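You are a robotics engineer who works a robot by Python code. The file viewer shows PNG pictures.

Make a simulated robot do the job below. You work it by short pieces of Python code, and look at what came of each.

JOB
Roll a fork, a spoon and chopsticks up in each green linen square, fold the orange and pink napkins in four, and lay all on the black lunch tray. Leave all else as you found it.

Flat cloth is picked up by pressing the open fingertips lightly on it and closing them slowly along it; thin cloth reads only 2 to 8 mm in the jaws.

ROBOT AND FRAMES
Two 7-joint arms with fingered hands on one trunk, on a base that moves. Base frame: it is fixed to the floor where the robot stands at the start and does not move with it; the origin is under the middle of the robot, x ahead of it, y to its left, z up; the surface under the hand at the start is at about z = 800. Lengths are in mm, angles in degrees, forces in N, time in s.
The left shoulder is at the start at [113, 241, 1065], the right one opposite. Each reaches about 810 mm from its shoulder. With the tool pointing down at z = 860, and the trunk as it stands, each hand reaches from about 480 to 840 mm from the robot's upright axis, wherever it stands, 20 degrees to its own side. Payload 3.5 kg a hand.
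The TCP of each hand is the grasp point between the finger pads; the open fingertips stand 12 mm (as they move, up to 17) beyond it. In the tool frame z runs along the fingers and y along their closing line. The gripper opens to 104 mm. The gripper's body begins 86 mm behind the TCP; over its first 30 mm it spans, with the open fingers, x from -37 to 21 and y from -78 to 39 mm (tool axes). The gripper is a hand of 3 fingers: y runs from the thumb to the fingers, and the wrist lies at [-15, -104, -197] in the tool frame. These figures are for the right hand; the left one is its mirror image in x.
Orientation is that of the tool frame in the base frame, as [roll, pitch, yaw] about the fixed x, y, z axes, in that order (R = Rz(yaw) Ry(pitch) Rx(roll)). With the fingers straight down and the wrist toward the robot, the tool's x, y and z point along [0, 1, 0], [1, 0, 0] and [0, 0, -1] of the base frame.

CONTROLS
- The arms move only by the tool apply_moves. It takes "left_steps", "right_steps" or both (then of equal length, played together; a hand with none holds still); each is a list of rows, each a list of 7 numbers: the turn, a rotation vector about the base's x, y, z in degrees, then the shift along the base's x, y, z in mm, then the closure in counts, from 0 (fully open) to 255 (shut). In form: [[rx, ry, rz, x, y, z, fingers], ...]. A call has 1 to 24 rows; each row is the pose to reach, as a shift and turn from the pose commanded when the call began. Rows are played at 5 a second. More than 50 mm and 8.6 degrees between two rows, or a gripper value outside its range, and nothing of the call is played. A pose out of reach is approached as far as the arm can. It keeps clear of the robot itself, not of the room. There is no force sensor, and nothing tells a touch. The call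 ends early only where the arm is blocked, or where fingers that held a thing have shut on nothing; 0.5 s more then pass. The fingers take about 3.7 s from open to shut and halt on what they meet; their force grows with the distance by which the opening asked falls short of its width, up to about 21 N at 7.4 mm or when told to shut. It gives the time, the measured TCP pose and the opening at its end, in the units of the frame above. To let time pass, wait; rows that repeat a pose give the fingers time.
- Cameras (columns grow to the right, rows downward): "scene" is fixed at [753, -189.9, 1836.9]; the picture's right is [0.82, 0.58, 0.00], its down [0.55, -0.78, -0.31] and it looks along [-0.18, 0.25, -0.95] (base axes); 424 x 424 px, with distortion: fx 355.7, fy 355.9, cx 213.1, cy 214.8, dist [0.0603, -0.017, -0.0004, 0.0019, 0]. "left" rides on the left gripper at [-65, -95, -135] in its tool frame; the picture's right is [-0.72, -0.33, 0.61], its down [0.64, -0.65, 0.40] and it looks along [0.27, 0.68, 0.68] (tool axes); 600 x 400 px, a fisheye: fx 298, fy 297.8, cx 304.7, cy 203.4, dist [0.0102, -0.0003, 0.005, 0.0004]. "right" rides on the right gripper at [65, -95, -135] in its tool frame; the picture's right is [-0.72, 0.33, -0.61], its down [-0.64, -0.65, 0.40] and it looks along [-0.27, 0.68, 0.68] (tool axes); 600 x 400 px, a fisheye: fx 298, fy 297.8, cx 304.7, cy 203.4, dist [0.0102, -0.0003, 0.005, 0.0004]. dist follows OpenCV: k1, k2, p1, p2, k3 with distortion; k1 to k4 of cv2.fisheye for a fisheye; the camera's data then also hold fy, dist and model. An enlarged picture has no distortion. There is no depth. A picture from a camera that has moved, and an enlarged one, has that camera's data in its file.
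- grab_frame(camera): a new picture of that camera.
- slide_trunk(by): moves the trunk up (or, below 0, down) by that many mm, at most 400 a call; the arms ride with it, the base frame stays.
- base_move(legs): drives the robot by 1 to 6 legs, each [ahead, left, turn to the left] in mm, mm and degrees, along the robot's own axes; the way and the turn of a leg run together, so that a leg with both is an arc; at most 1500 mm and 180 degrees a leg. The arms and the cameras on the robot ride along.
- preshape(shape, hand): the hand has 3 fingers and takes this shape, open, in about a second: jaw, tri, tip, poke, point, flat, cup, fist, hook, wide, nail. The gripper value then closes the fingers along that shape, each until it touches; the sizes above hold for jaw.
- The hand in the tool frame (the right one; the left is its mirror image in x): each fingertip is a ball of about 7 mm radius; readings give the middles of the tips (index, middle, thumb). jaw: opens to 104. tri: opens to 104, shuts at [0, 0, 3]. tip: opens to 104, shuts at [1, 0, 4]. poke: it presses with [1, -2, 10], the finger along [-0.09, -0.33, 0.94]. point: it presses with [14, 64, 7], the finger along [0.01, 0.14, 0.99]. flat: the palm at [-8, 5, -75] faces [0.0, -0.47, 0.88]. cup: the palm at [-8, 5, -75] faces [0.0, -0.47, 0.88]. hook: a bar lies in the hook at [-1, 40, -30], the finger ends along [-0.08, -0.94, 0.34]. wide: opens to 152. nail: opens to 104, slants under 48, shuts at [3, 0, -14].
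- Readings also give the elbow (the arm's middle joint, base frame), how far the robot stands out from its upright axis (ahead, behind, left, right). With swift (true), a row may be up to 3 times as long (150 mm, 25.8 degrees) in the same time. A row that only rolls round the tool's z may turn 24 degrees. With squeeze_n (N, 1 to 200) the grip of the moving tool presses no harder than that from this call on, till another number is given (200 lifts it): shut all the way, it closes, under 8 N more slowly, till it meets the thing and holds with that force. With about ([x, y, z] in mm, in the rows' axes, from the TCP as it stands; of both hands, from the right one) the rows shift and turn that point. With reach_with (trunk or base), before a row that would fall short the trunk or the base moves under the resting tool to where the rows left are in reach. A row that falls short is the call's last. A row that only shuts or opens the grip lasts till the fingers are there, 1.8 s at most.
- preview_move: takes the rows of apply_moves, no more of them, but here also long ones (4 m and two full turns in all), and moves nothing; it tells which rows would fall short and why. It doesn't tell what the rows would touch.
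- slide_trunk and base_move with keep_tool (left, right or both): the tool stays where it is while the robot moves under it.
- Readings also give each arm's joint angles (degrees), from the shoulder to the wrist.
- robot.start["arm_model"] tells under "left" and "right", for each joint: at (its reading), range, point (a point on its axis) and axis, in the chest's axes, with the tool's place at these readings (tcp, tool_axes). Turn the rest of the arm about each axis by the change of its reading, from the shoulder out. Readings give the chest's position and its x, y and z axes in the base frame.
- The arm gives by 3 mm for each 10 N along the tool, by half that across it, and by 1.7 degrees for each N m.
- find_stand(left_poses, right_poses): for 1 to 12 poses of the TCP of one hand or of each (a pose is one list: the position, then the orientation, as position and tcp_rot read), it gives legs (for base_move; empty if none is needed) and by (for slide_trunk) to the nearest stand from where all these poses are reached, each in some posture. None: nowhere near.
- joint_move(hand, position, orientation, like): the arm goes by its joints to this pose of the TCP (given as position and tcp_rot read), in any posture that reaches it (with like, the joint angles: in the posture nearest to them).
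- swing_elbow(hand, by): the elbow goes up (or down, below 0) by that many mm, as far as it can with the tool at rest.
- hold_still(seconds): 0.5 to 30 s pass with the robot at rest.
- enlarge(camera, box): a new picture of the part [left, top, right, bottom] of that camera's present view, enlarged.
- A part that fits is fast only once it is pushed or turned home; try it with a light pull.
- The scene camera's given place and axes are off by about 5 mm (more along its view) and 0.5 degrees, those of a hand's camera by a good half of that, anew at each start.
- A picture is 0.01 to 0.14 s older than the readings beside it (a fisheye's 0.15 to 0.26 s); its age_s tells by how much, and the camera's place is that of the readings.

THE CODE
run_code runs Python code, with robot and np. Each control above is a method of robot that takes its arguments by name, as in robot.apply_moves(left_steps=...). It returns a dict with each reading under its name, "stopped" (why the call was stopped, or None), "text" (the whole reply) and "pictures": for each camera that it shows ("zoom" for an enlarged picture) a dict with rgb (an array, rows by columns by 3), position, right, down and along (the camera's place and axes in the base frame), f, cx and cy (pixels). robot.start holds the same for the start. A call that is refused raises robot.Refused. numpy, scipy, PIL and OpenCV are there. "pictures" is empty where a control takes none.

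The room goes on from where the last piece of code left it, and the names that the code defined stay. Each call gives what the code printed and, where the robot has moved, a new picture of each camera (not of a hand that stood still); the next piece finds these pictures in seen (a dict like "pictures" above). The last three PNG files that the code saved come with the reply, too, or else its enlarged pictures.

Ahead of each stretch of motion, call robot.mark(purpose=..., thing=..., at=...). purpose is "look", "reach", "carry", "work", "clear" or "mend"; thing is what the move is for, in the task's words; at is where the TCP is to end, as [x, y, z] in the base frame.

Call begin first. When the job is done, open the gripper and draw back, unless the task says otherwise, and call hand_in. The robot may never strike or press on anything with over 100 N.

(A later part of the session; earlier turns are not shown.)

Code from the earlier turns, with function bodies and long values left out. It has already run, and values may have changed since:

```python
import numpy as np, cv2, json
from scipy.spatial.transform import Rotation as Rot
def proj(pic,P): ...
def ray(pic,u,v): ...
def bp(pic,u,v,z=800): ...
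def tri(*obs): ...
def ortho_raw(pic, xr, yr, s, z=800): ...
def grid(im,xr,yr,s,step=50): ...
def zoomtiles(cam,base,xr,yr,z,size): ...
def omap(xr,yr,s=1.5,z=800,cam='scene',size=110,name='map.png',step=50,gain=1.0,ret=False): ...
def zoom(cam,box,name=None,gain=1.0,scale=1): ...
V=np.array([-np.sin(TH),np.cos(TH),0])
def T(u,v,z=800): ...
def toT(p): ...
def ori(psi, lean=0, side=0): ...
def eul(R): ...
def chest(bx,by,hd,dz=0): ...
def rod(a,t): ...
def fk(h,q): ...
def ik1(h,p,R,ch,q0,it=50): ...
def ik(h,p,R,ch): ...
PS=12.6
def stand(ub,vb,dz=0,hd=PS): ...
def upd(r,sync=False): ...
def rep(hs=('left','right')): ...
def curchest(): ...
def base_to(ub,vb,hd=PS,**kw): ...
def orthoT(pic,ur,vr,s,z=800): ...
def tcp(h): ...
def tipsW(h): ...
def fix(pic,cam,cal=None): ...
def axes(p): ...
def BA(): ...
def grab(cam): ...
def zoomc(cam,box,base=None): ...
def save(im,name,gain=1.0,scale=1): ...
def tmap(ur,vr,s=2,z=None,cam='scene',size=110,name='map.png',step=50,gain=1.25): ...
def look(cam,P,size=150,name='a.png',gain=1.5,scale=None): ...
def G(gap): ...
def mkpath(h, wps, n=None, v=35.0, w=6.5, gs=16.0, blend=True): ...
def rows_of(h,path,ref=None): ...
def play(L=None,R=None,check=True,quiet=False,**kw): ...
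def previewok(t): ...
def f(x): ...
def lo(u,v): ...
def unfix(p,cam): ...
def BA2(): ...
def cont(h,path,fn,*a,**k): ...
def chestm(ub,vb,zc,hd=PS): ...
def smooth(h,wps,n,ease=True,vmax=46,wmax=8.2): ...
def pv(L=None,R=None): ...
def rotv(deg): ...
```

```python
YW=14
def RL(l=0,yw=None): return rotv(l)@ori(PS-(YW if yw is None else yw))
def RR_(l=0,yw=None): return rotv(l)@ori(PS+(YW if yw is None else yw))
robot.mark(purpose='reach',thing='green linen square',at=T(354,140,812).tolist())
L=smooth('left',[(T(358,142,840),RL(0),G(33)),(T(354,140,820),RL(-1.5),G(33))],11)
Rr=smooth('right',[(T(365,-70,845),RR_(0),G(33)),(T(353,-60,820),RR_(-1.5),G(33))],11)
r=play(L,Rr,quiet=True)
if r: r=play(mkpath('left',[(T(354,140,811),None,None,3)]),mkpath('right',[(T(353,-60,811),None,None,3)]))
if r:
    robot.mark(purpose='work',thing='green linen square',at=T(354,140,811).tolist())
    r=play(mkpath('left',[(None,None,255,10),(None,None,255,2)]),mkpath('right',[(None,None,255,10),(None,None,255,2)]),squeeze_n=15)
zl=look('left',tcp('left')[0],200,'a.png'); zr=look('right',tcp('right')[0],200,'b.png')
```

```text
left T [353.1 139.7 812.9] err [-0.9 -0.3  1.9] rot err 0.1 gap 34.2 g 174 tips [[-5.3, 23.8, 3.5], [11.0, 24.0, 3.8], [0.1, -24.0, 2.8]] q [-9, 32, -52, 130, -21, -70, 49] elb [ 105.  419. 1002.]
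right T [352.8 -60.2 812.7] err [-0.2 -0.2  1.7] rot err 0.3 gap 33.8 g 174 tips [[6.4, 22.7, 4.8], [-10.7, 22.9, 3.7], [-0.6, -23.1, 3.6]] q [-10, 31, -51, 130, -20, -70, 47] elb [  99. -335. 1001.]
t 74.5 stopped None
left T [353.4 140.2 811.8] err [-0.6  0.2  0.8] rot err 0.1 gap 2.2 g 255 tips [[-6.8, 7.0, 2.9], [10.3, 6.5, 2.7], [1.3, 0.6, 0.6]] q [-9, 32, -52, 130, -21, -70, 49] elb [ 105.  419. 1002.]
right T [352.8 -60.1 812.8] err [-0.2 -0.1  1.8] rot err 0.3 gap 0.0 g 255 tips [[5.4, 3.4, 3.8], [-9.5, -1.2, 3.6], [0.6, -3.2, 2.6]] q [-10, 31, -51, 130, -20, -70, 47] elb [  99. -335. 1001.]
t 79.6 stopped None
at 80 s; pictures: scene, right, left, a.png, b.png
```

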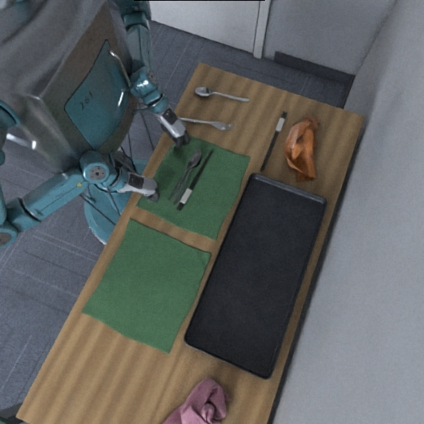

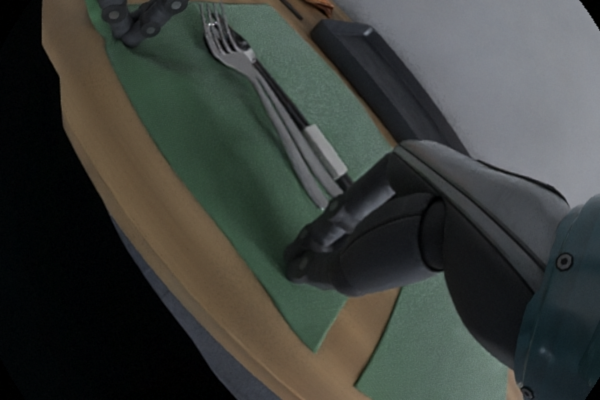

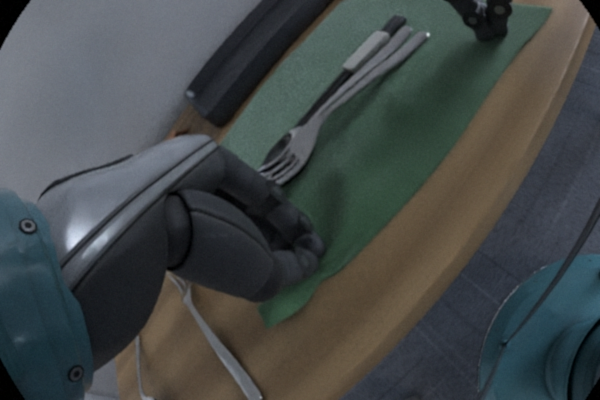

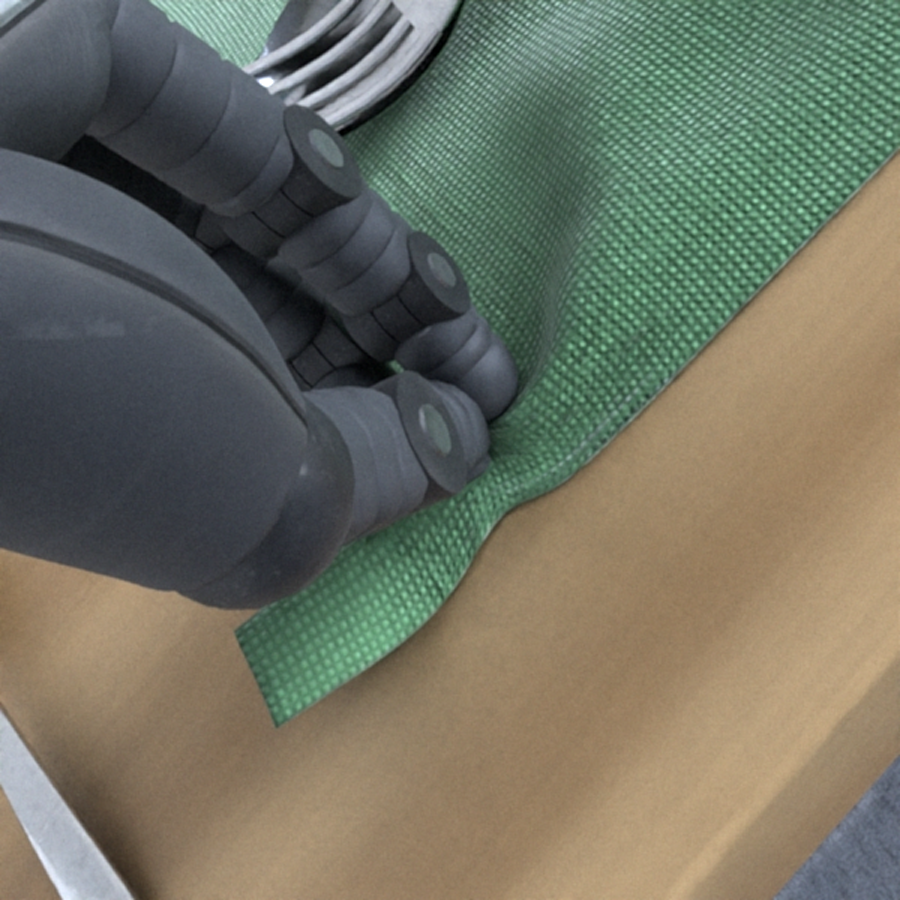

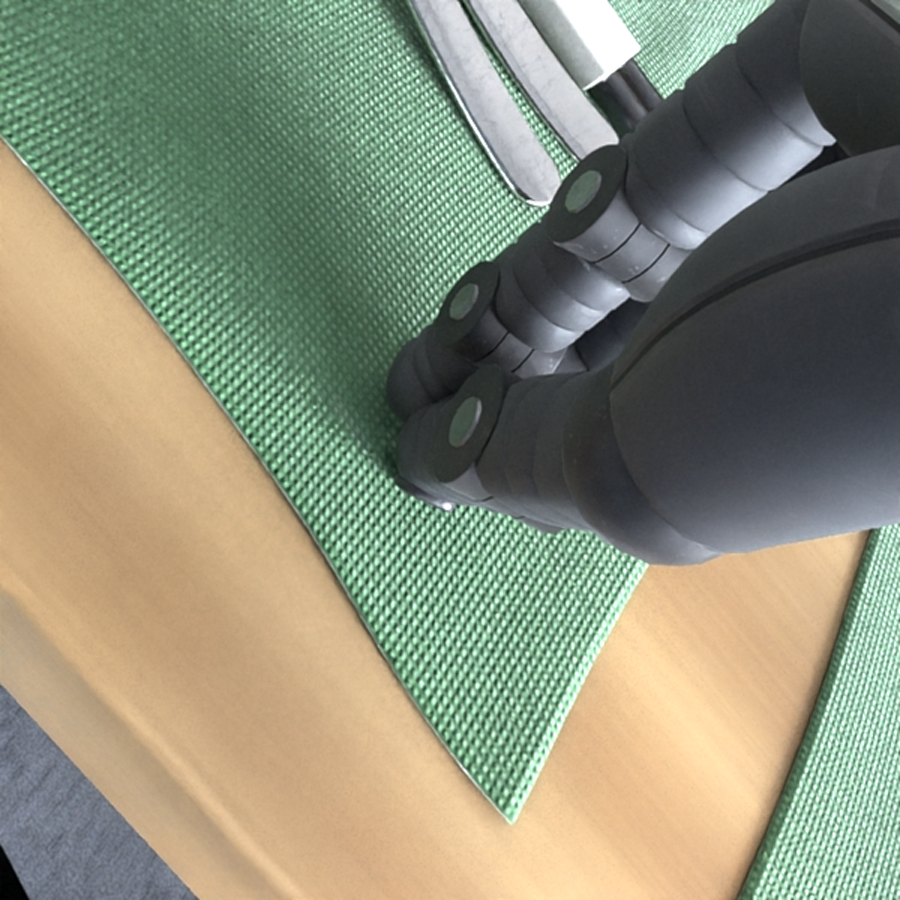

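```python
robot.mark(purpose='mend',thing='green linen square',at=T(354,140,807).tolist())
r=play(mkpath('left',[(T(354,140,821),None,G(6),1),(T(358,140,821),None,G(40),6)]),mkpath('right',[(T(353,-60,821),None,G(6),1),(T(357,-60,821),None,G(40),6)]))
tmap((300,440),(60,220),s=5,cam='left',size=200,name='a.png',gain=1.8,step=20,z=802);
tmap((300,440),(-140,20),s=5,cam='right',size=200,name='b.png',gain=1.8,step=20,z=802);
```

```text
left T [357.4 140.5 821.4] err [-0.6  0.5  0.4] rot err 0.1 gap 38.5 g 157 tips [[-5.9, 27.2, 4.2], [10.5, 27.2, 4.1], [0.4, -27.1, 2.3]] q [-8, 32, -52, 132, -20, -72, 48] elb [ 108.  420. 1002.]
right T [357.  -59.8 821.9] err [-0.   0.2  0.9] rot err 0.3 gap 37.1 g 157 tips [[5.9, 26.3, 3.3], [-10.7, 26.0, 3.9], [0.1, -28.8, 2.6]] q [-8, 31, -51, 132, -19, -72, 47] elb [ 105. -336. 1001.]
t 82.9 stopped None
at 83 s; pictures: scene, right, left, a.png, b.png
```

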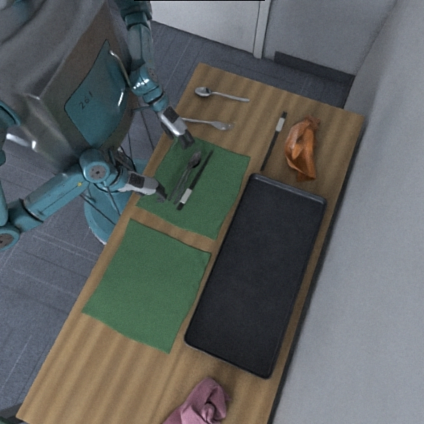

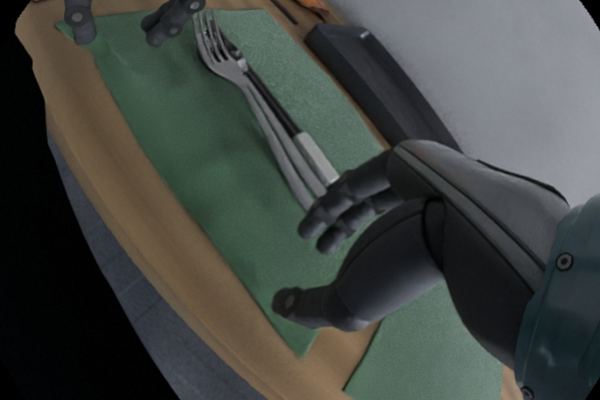

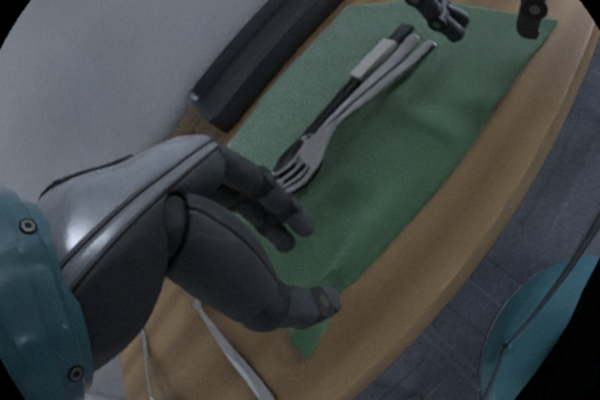

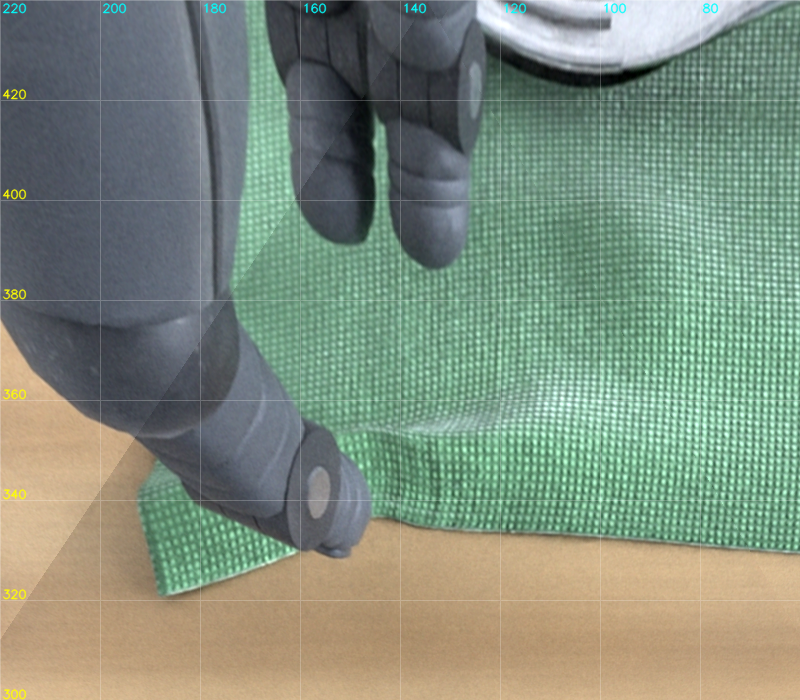

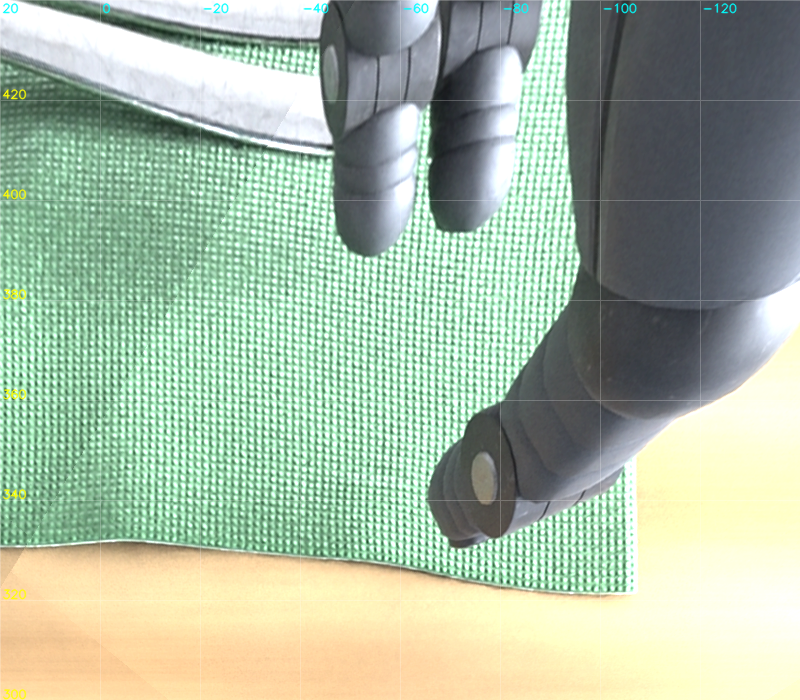

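```python
r=play(mkpath('left',[(T(362,139,807.5),RL(-1),None,3)]),mkpath('right',[(T(357,-59,807.5),RR_(-1),None,3)]))
robot.mark(purpose='work',thing='green linen square',at=T(362,139,808).tolist())
r=play(mkpath('left',[(None,None,G(16),7)]),mkpath('right',[(None,None,G(16),7)]))
zl=look('left',tcp('left')[0],200,'a.png',1.8); zr=look('right',tcp('right')[0],200,'b.png',1.8)
```

```text
left T [361.1 138.7 812.4] err [-0.9 -0.3  4.9] rot err 0.4 gap 40.3 g 157 tips [[-4.9, 25.9, 3.8], [10.5, 27.2, 4.1], [0.2, -28.8, 3.1]] q [-7, 31, -52, 129, -18, -71, 47] elb [ 112.  415. 1000.]
right T [356.9 -58.7 812.5] err [-0.1  0.3  5. ] rot err 0.4 gap 38.9 g 157 tips [[5.9, 26.3, 3.3], [-10.7, 26.0, 3.9], [-1.1, -27.9, 3.0]] q [-8, 30, -51, 130, -19, -71, 47] elb [ 107. -333. 1000.]
t 84.0 stopped None
left T [362.6 138.3 811.1] err [ 0.6 -0.7  3.6] rot err 0.2 gap 11.2 g 216 tips [[-6.1, 9.9, 3.4], [11.3, 11.8, 2.9], [-0.8, -5.9, 0.1]] q [-7, 31, -52, 129, -19, -70, 48] elb [ 112.  415. 1000.]
right T [357.3 -58.6 810.7] err [0.3 0.4 3.2] rot err 0.1 gap 11.5 g 216 tips [[5.2, 10.2, 2.1], [-11.7, 10.7, 3.5], [0.2, -6.4, 0.4]] q [-8, 30, -51, 129, -20, -70, 47] elb [ 105. -334. 1000.]
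t 87.2 stopped None
at 88 s; pictures: scene, right, left, a.png, b.png
```

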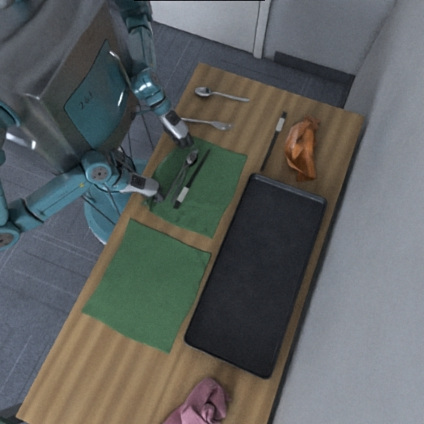

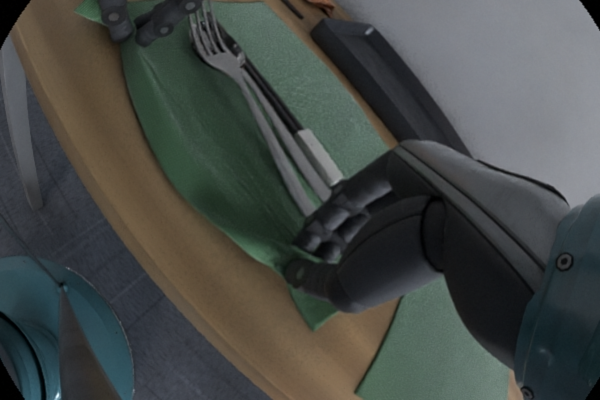

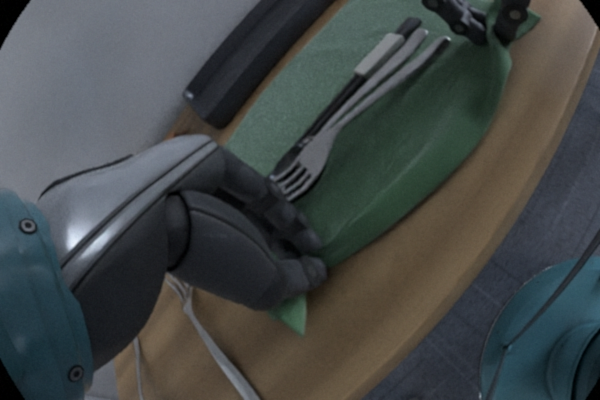

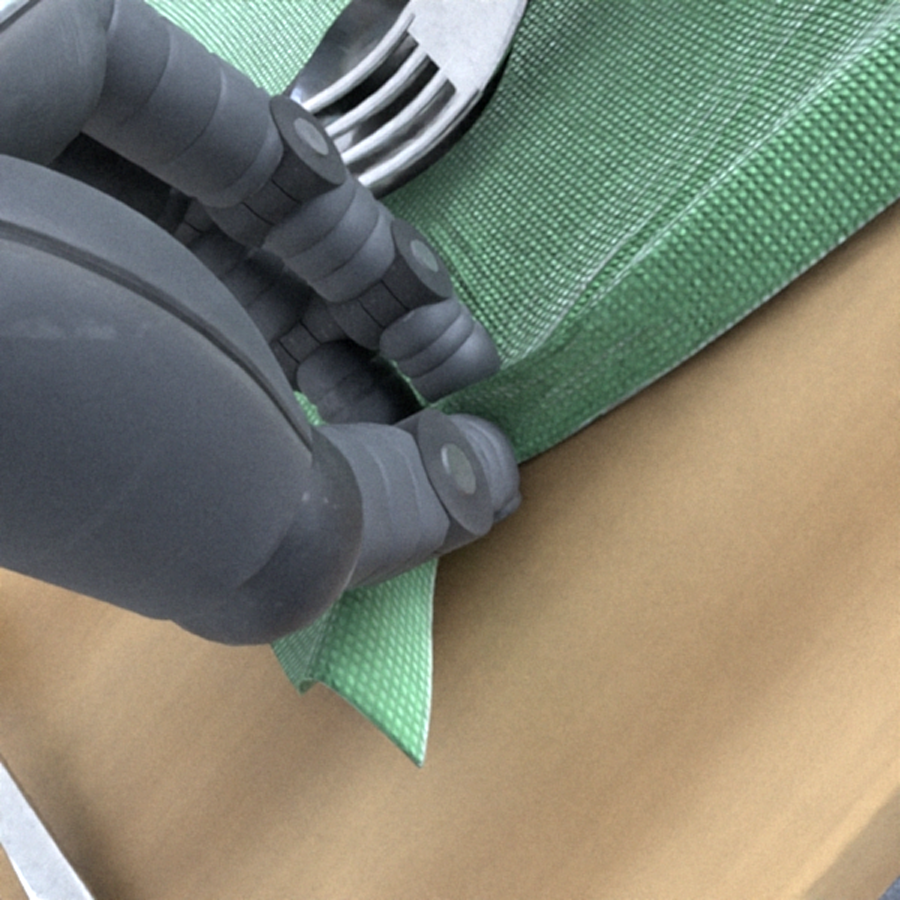

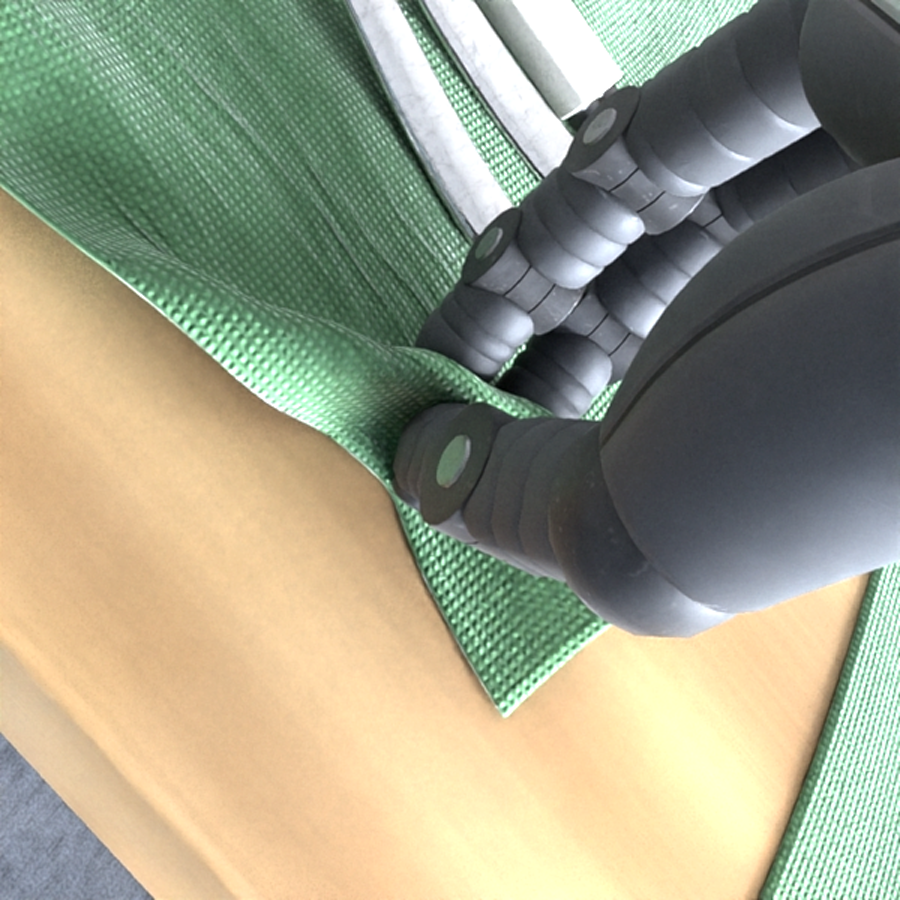

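```python
r=play(mkpath('left',[(None,None,255,3),(None,None,255,1)]),mkpath('right',[(None,None,255,3),(None,None,255,1)]),squeeze_n=15)
robot.mark(purpose='work',thing='green linen square',at=T(470,139,825).tolist())
if r: r=play(mkpath('left',[(T(364,139,822),RL(2),None,2),(T(378,139,845),RL(12),None,3)]),mkpath('right',[(T(359,-59,822),RR_(2),None,2),(T(374,-59,845),RR_(12),None,3)]))
zl=look('left',tcp('left')[0]+T(20,-40,-10),330,'a.png',1.8); zr=look('right',tcp('right')[0]+T(20,40,-10),330,'b.png',1.8)
tmap((290,620),(-130,210),s=2.6,size=100,name='c.png');
```

```text
left T [362.8 138.9 811.2] err [ 0.8 -0.1  3.7] rot err 0.1 gap 6.8 g 255 tips [[-7.1, 7.7, 2.7], [11.1, 7.0, 2.4], [-0.4, -4.3, 1.4]] q [-7, 31, -52, 129, -19, -70, 48] elb [ 112.  415. 1000.]
right T [357.5 -58.9 811.1] err [0.5 0.1 3.6] rot err 0.1 gap 6.5 g 255 tips [[5.2, 7.8, 3.5], [-11.3, 7.7, 2.8], [1.1, -5.2, 0.2]] q [-8, 30, -51, 129, -20, -70, 47] elb [ 105. -334. 1000.]
t 89.2 stopped None
left T [376.9 139.5 845.7] err [-1.1  0.5  0.7] rot err 0.3 gap 5.8 g 255 tips [[-7.1, 7.9, 3.2], [10.5, 6.2, 2.2], [0.0, -3.7, 1.0]] q [3, 26, -45, 132, 4, -89, 40] elb [162. 396. 989.]
right T [373.5 -58.8 846.6] err [-0.5  0.2  1.6] rot err 0.2 gap 5.8 g 255 tips [[5.2, 7.8, 3.5], [-11.8, 5.0, 2.2], [1.1, -4.3, 1.3]] q [2, 26, -45, 132, 3, -89, 39] elb [ 156. -315.  988.]
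t 91.0 stopped None
at 91 s; pictures: scene, right, left, a.png, b.png, c.png
```

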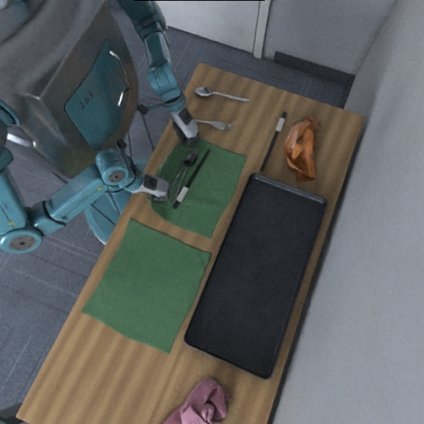

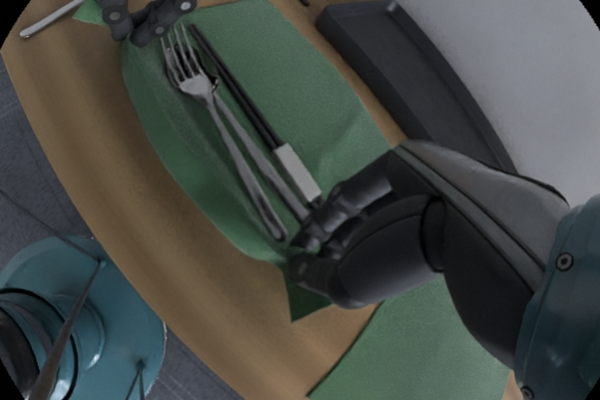

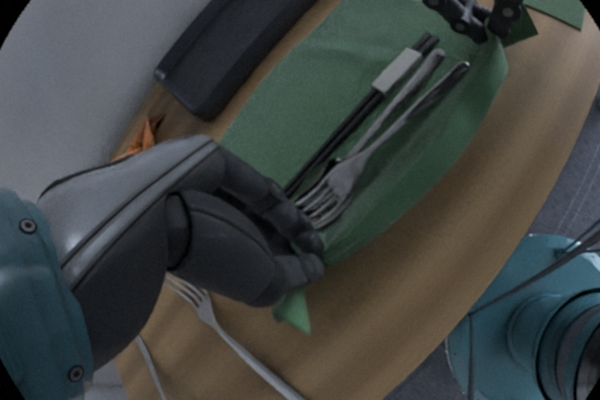

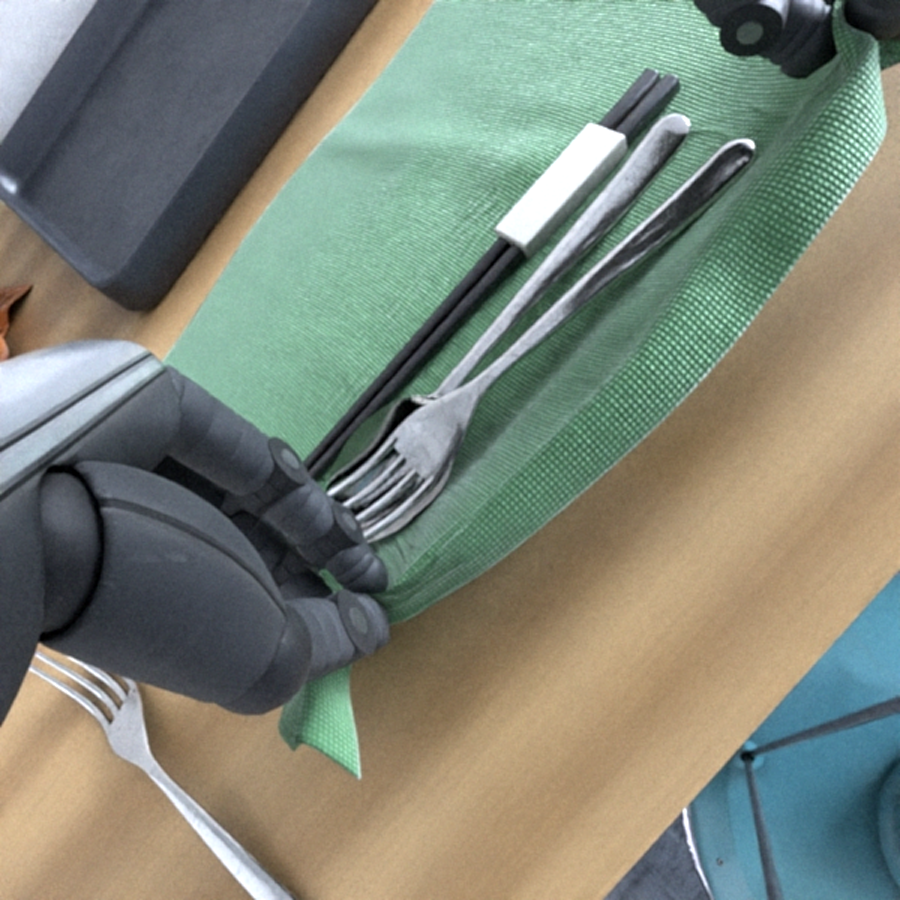

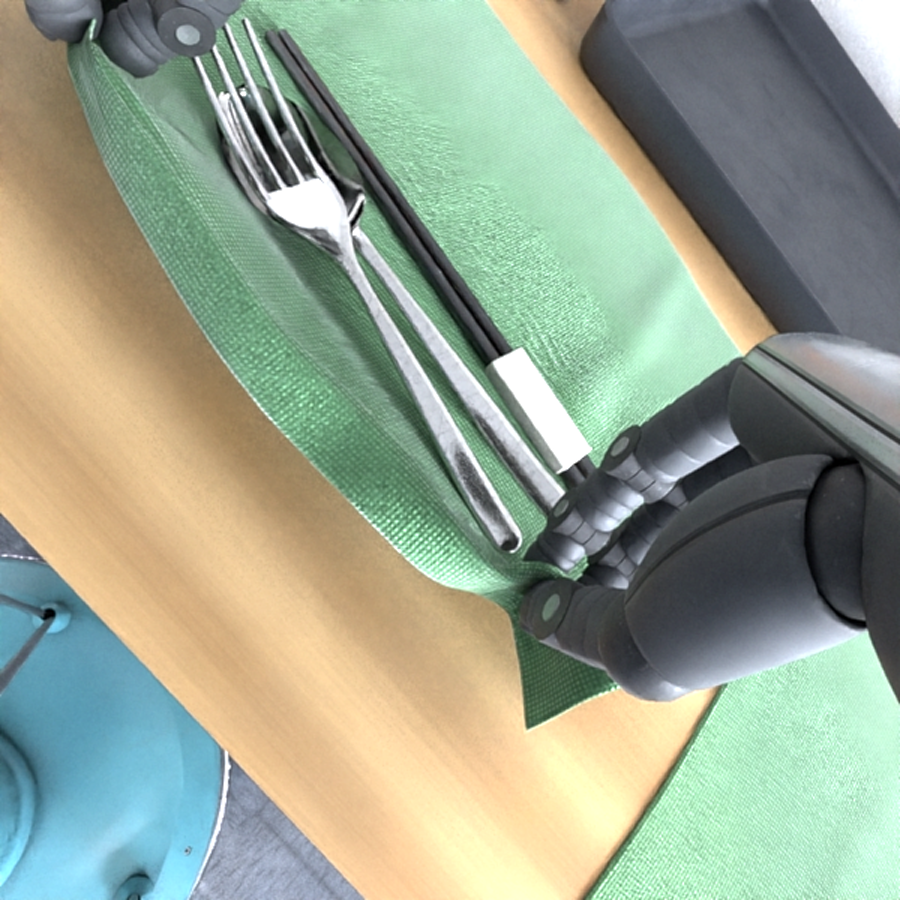

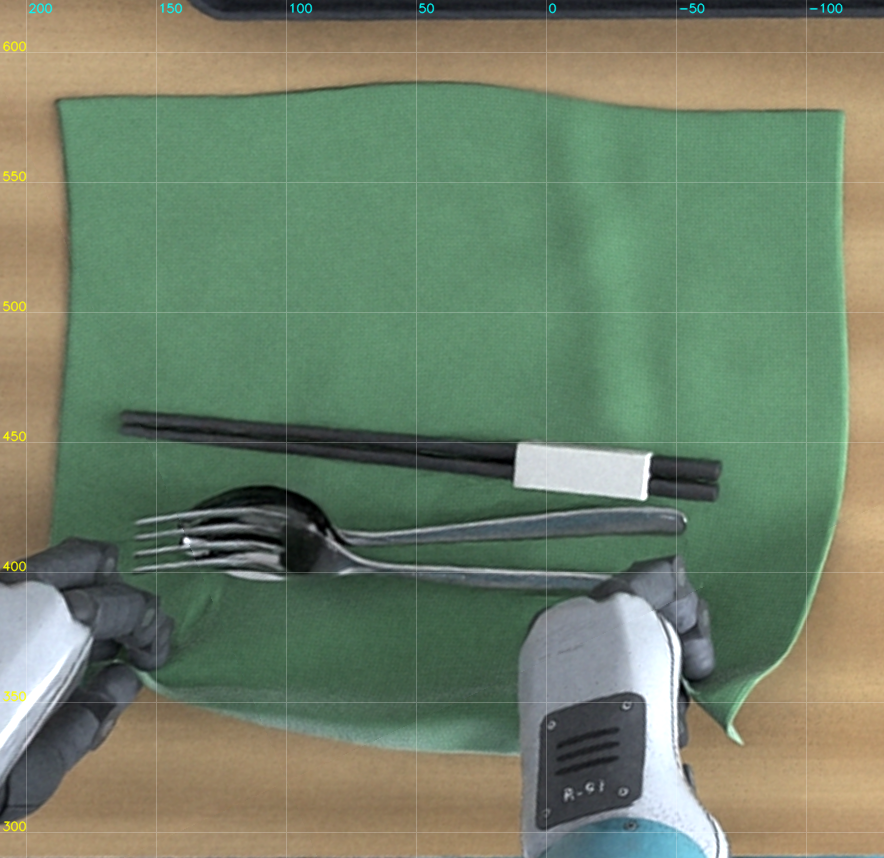

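```python
L=smooth('left',[(T(412,140,859),RL(27,11),None),(T(447,140,852),RL(43,8),None),(T(468,140,834),RL(54,6),None)],14)
Rr=smooth('right',[(T(408,-60,857),RR_(27,11),None),(T(443,-60,848),RR_(43,8),None),(T(462,-60,830),RR_(54,6),None)],14)
r=play(L,Rr)
zl=look('left',tcp('left')[0]+T(-10,-50,-10),330,'a.png',1.8); zr=look('right',tcp('right')[0]+T(-10,50,-10),330,'b.png',1.8)
tmap((290,620),(-130,210),s=2.6,size=100,name='c.png');
```

```text
left T [466.8 140.  834.6] err [-1.2  0.   0.6] rot err 0.3 gap 5.8 g 255 tips [[-7.1, 7.9, 3.2], [10.5, 6.2, 2.2], [0.0, -3.7, 1.0]] q [39, 12, -43, 77, 44, -106, 36] elb [ 335.  324. 1032.]
right T [461.7 -59.8 831.5] err [-0.3  0.2  1.5] rot err 0.3 gap 5.8 g 255 tips [[5.9, 8.8, 2.8], [-11.8, 5.0, 2.2], [1.1, -4.3, 1.3]] q [37, 12, -42, 78, 43, -107, 36] elb [ 329. -244. 1028.]
t 94.4 stopped None
at 95 s; pictures: scene, right, left, a.png, b.png, c.png
```

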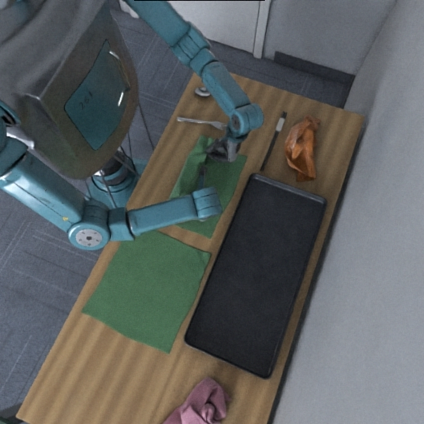

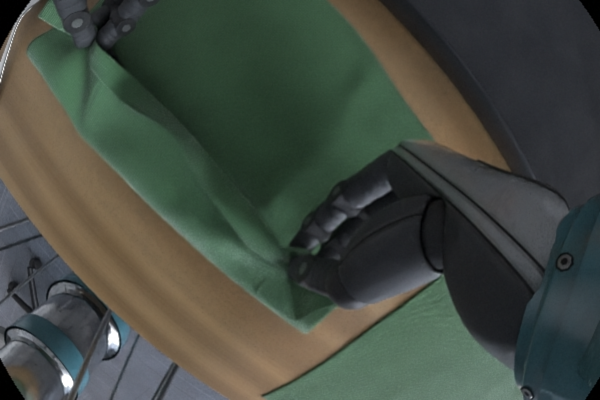

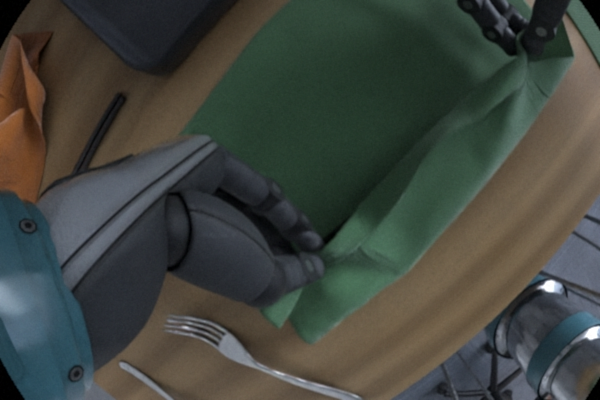

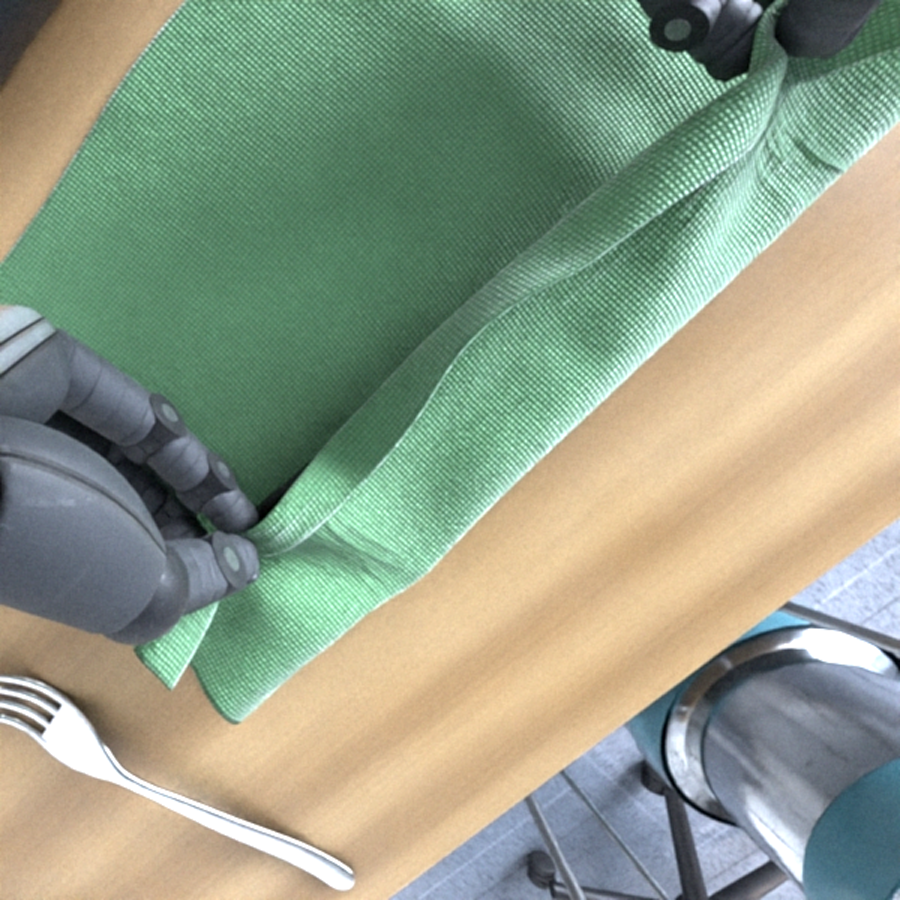

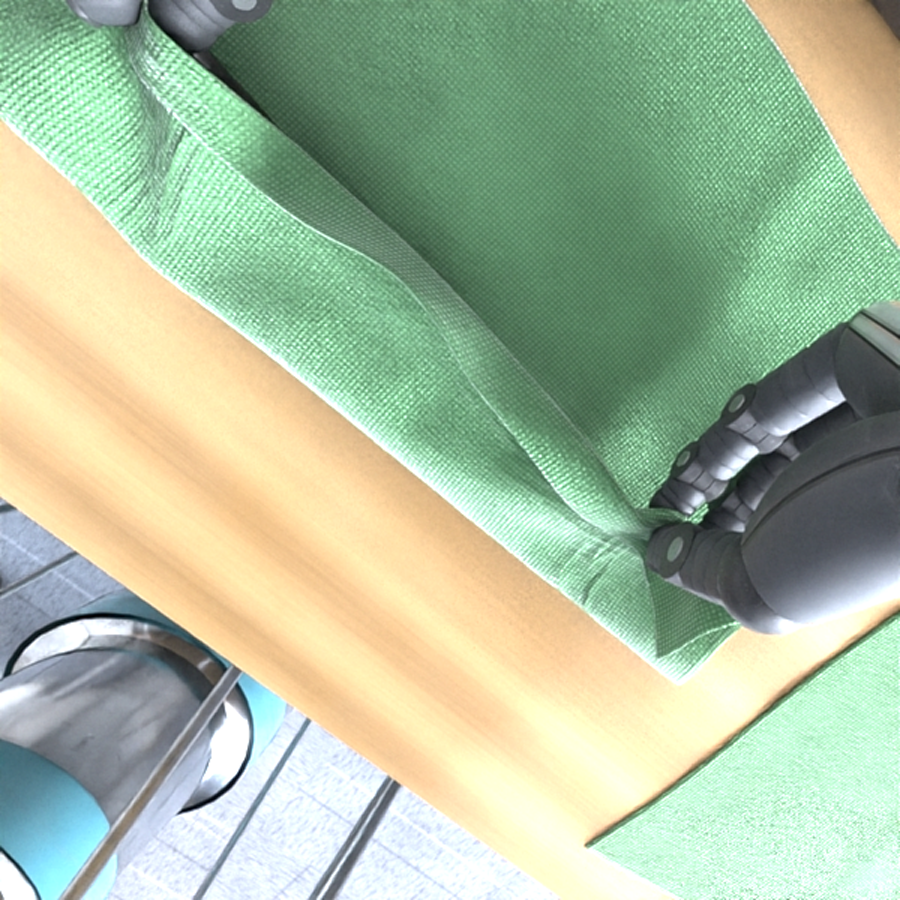

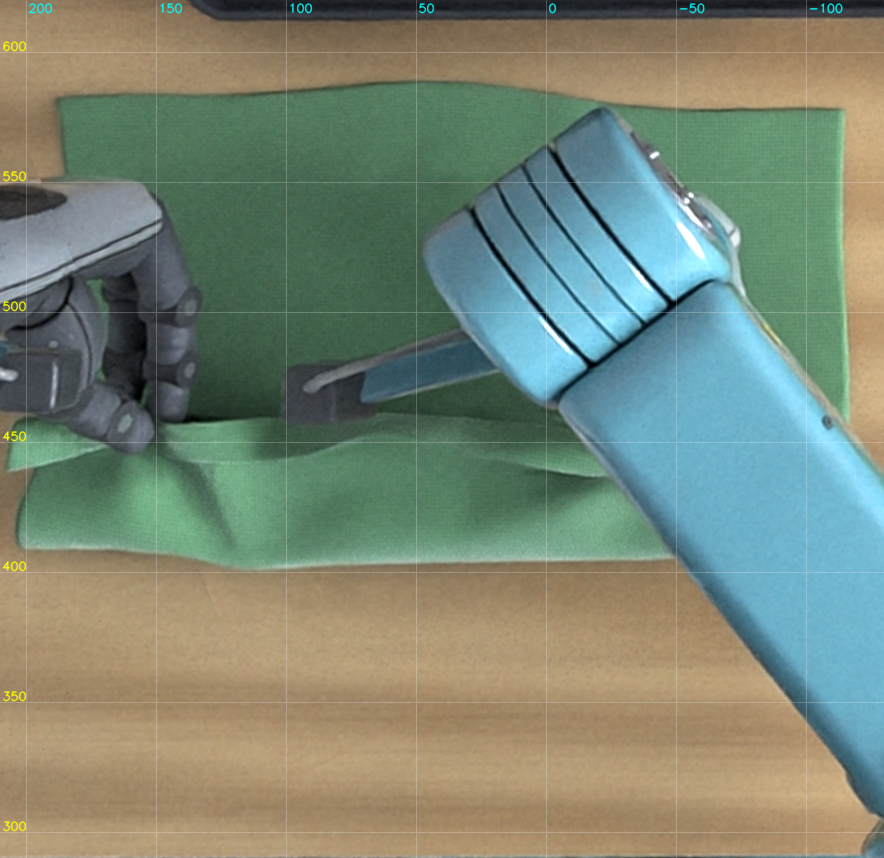

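```python
L=smooth('left',[(T(482,140,829),RL(54,5),None),(T(490,140,821),RL(52,4),None)],5)
Rr=smooth('right',[(T(474,-60,826),RR_(54,5),None),(T(482,-60,820),RR_(52,4),None)],5)
r=play(L,Rr)
robot.mark(purpose='clear',thing='green linen square',at=T(510,140,840).tolist())
L=mkpath('left',[(T(494,140,824),RL(48,4),G(16),3),(T(506,140,825),RL(40,4),G(28),3)])
Rr=mkpath('right',[(T(486,-60,823),RR_(48,4),G(16),3),(T(498,-60,824),RR_(40,4),G(28),3)])
if r: r=play(L,Rr)
zl=look('left',tcp('left')[0]+T(-30,-50,-10),330,'a.png',1.8); zr=look('right',tcp('right')[0]+T(-30,50,-10),330,'b.png',1.8)
tmap((370,620),(-130,210),s=3,size=100,name='c.png');
```

```text
left T [489.7 140.4 822.1] err [-0.3  0.4  1.1] rot err 0.6 gap 5.8 g 255 tips [[-7.1, 7.9, 3.2], [11.0, 6.0, 1.8], [0.0, -3.7, 1.0]] q [45, 13, -52, 69, 49, -100, 37] elb [ 356.  325. 1051.]
right T [481.9 -59.9 821.9] err [-0.1  0.1  1.9] rot err 0.3 gap 5.8 g 255 tips [[5.9, 8.8, 2.8], [-11.8, 5.0, 2.2], [1.1, -4.3, 1.3]] q [43, 13, -50, 71, 48, -101, 38] elb [ 349. -246. 1045.]
t 96.0 stopped None
left T [505.1 139.4 827.4] err [-0.9 -0.6  2.4] rot err 0.5 gap 29.5 g 186 tips [[-5.7, 21.1, 4.1], [10.4, 22.9, 4.4], [-0.2, -22.3, 2.7]] q [42, 17, -52, 82, 42, -95, 42] elb [ 342.  348. 1044.]
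right T [498.3 -59.7 827.1] err [0.3 0.3 3.1] rot err 0.4 gap 28.8 g 186 tips [[6.4, 21.0, 3.6], [-11.1, 22.7, 3.4], [0.3, -22.6, 2.9]] q [40, 17, -51, 84, 41, -96, 42] elb [ 336. -267. 1039.]
t 98.5 stopped None
at 99 s; pictures: scene, right, left, a.png, b.png, c.png
```

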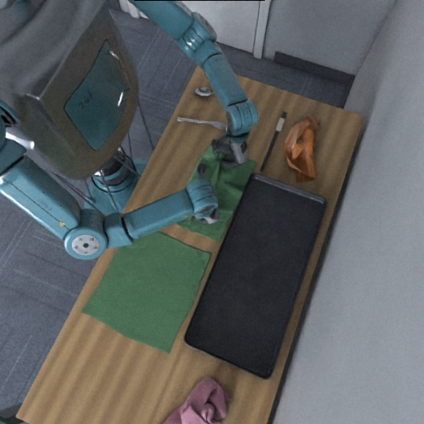

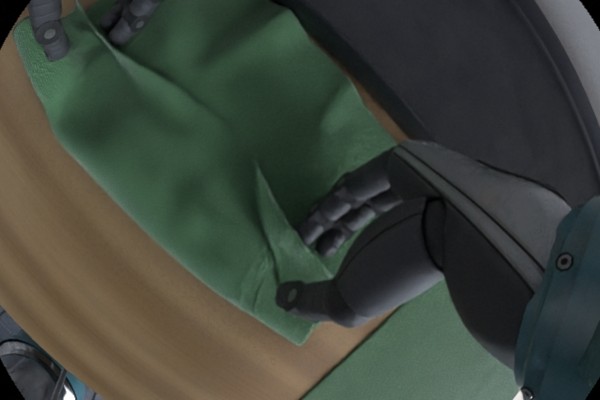

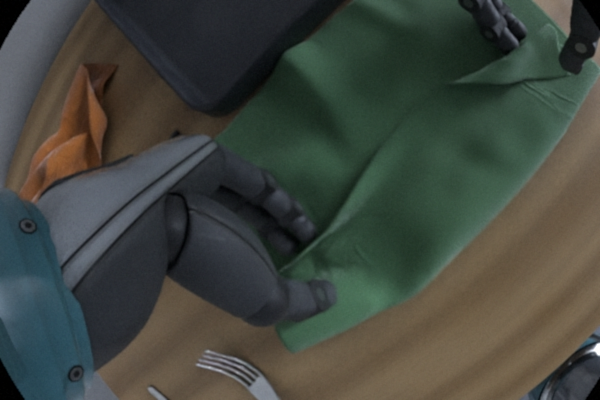

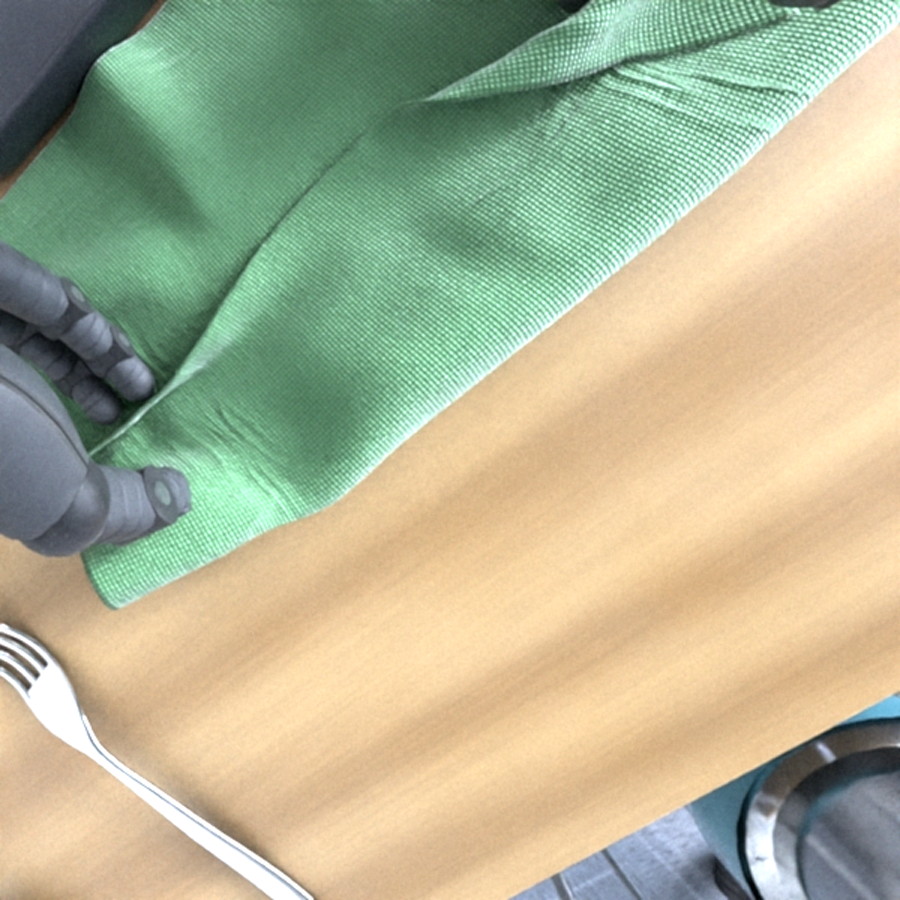

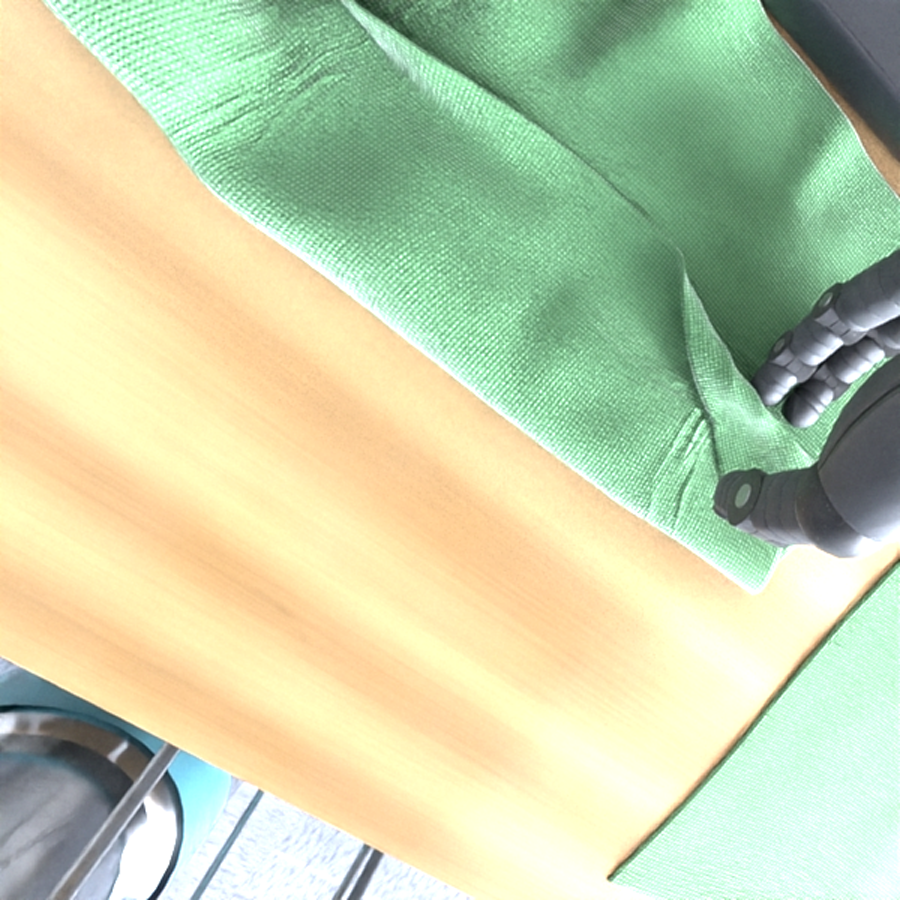

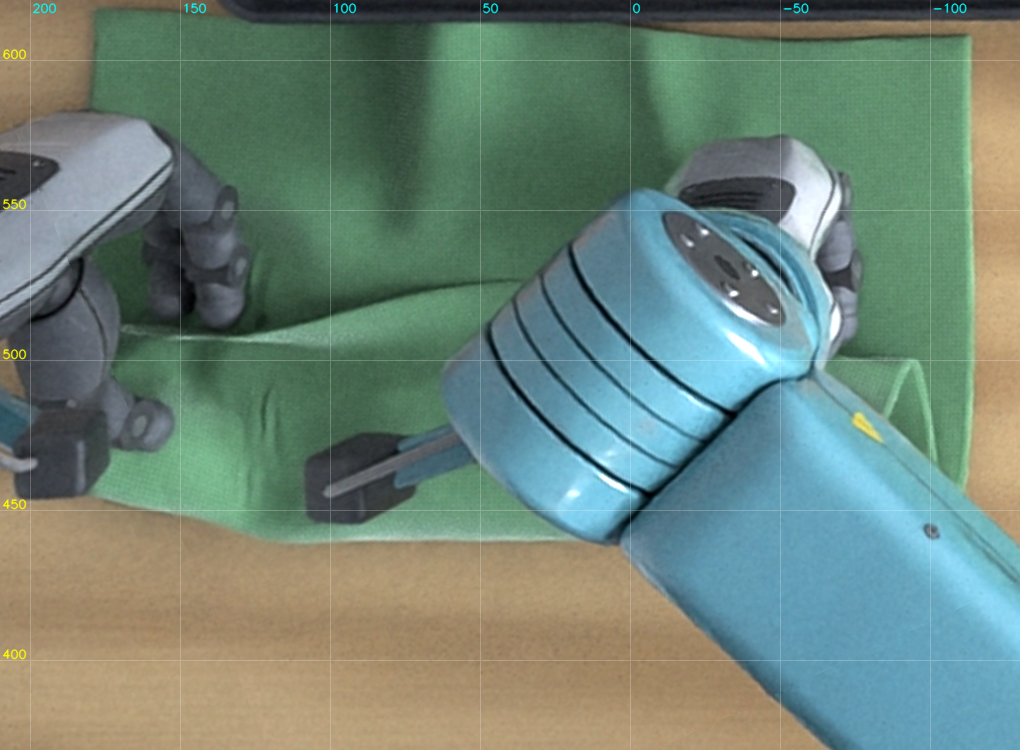

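```python
def GL(l,side=20,yw=0): return rotv(l)@ori(PS-yw,0,side)
def GR(l,side=0,yw=8): return rotv(l)@ori(PS+yw,0,-side)
robot.mark(purpose='reach',thing='cutlery bundle in the green linen',at=T(470,105,813).tolist())
L=smooth('left',[(T(510,140,850),RL(36,4),G(34)),(T(470,118,856),GL(-6),G(66))],10)
Rr=smooth('right',[(T(506,-60,850),RR_(36,4),G(34)),(T(468,-20,856),GR(-4),G(66))],10)
r=play(L,Rr)
tmap((370,630),(-130,210),s=3,size=100,name='c.png',step=20);
tmap((400,560),(-130,210),s=3,cam='left',size=0,name='a.png',step=20,z=808,gain=1.8);
tmap((400,560),(-130,210),s=3,cam='right',size=0,name='b.png',step=20,z=808,gain=1.8);
```

```text
left T [469.4 117.9 856.5] err [-0.6 -0.1  0.5] rot err 0.1 gap 65.2 g 93 tips [[-5.4, 39.5, 4.3], [10.8, 39.6, 3.7], [0.1, -39.6, 3.8]] q [9, 34, -50, 124, -4, -62, 69] elb [ 188.  429. 1007.]
right T [468.2 -19.9 856.7] err [0.2 0.1 0.7] rot err 0.4 gap 66.2 g 93 tips [[6.5, 40.2, 4.3], [-10.9, 39.4, 4.4], [-0.1, -40.8, 3.1]] q [25, 26, -66, 121, -7, -85, 62] elb [ 259. -309. 1007.]
t 101.5 stopped None
at 102 s; pictures: scene, right, left, c.png, a.png, b.png
```

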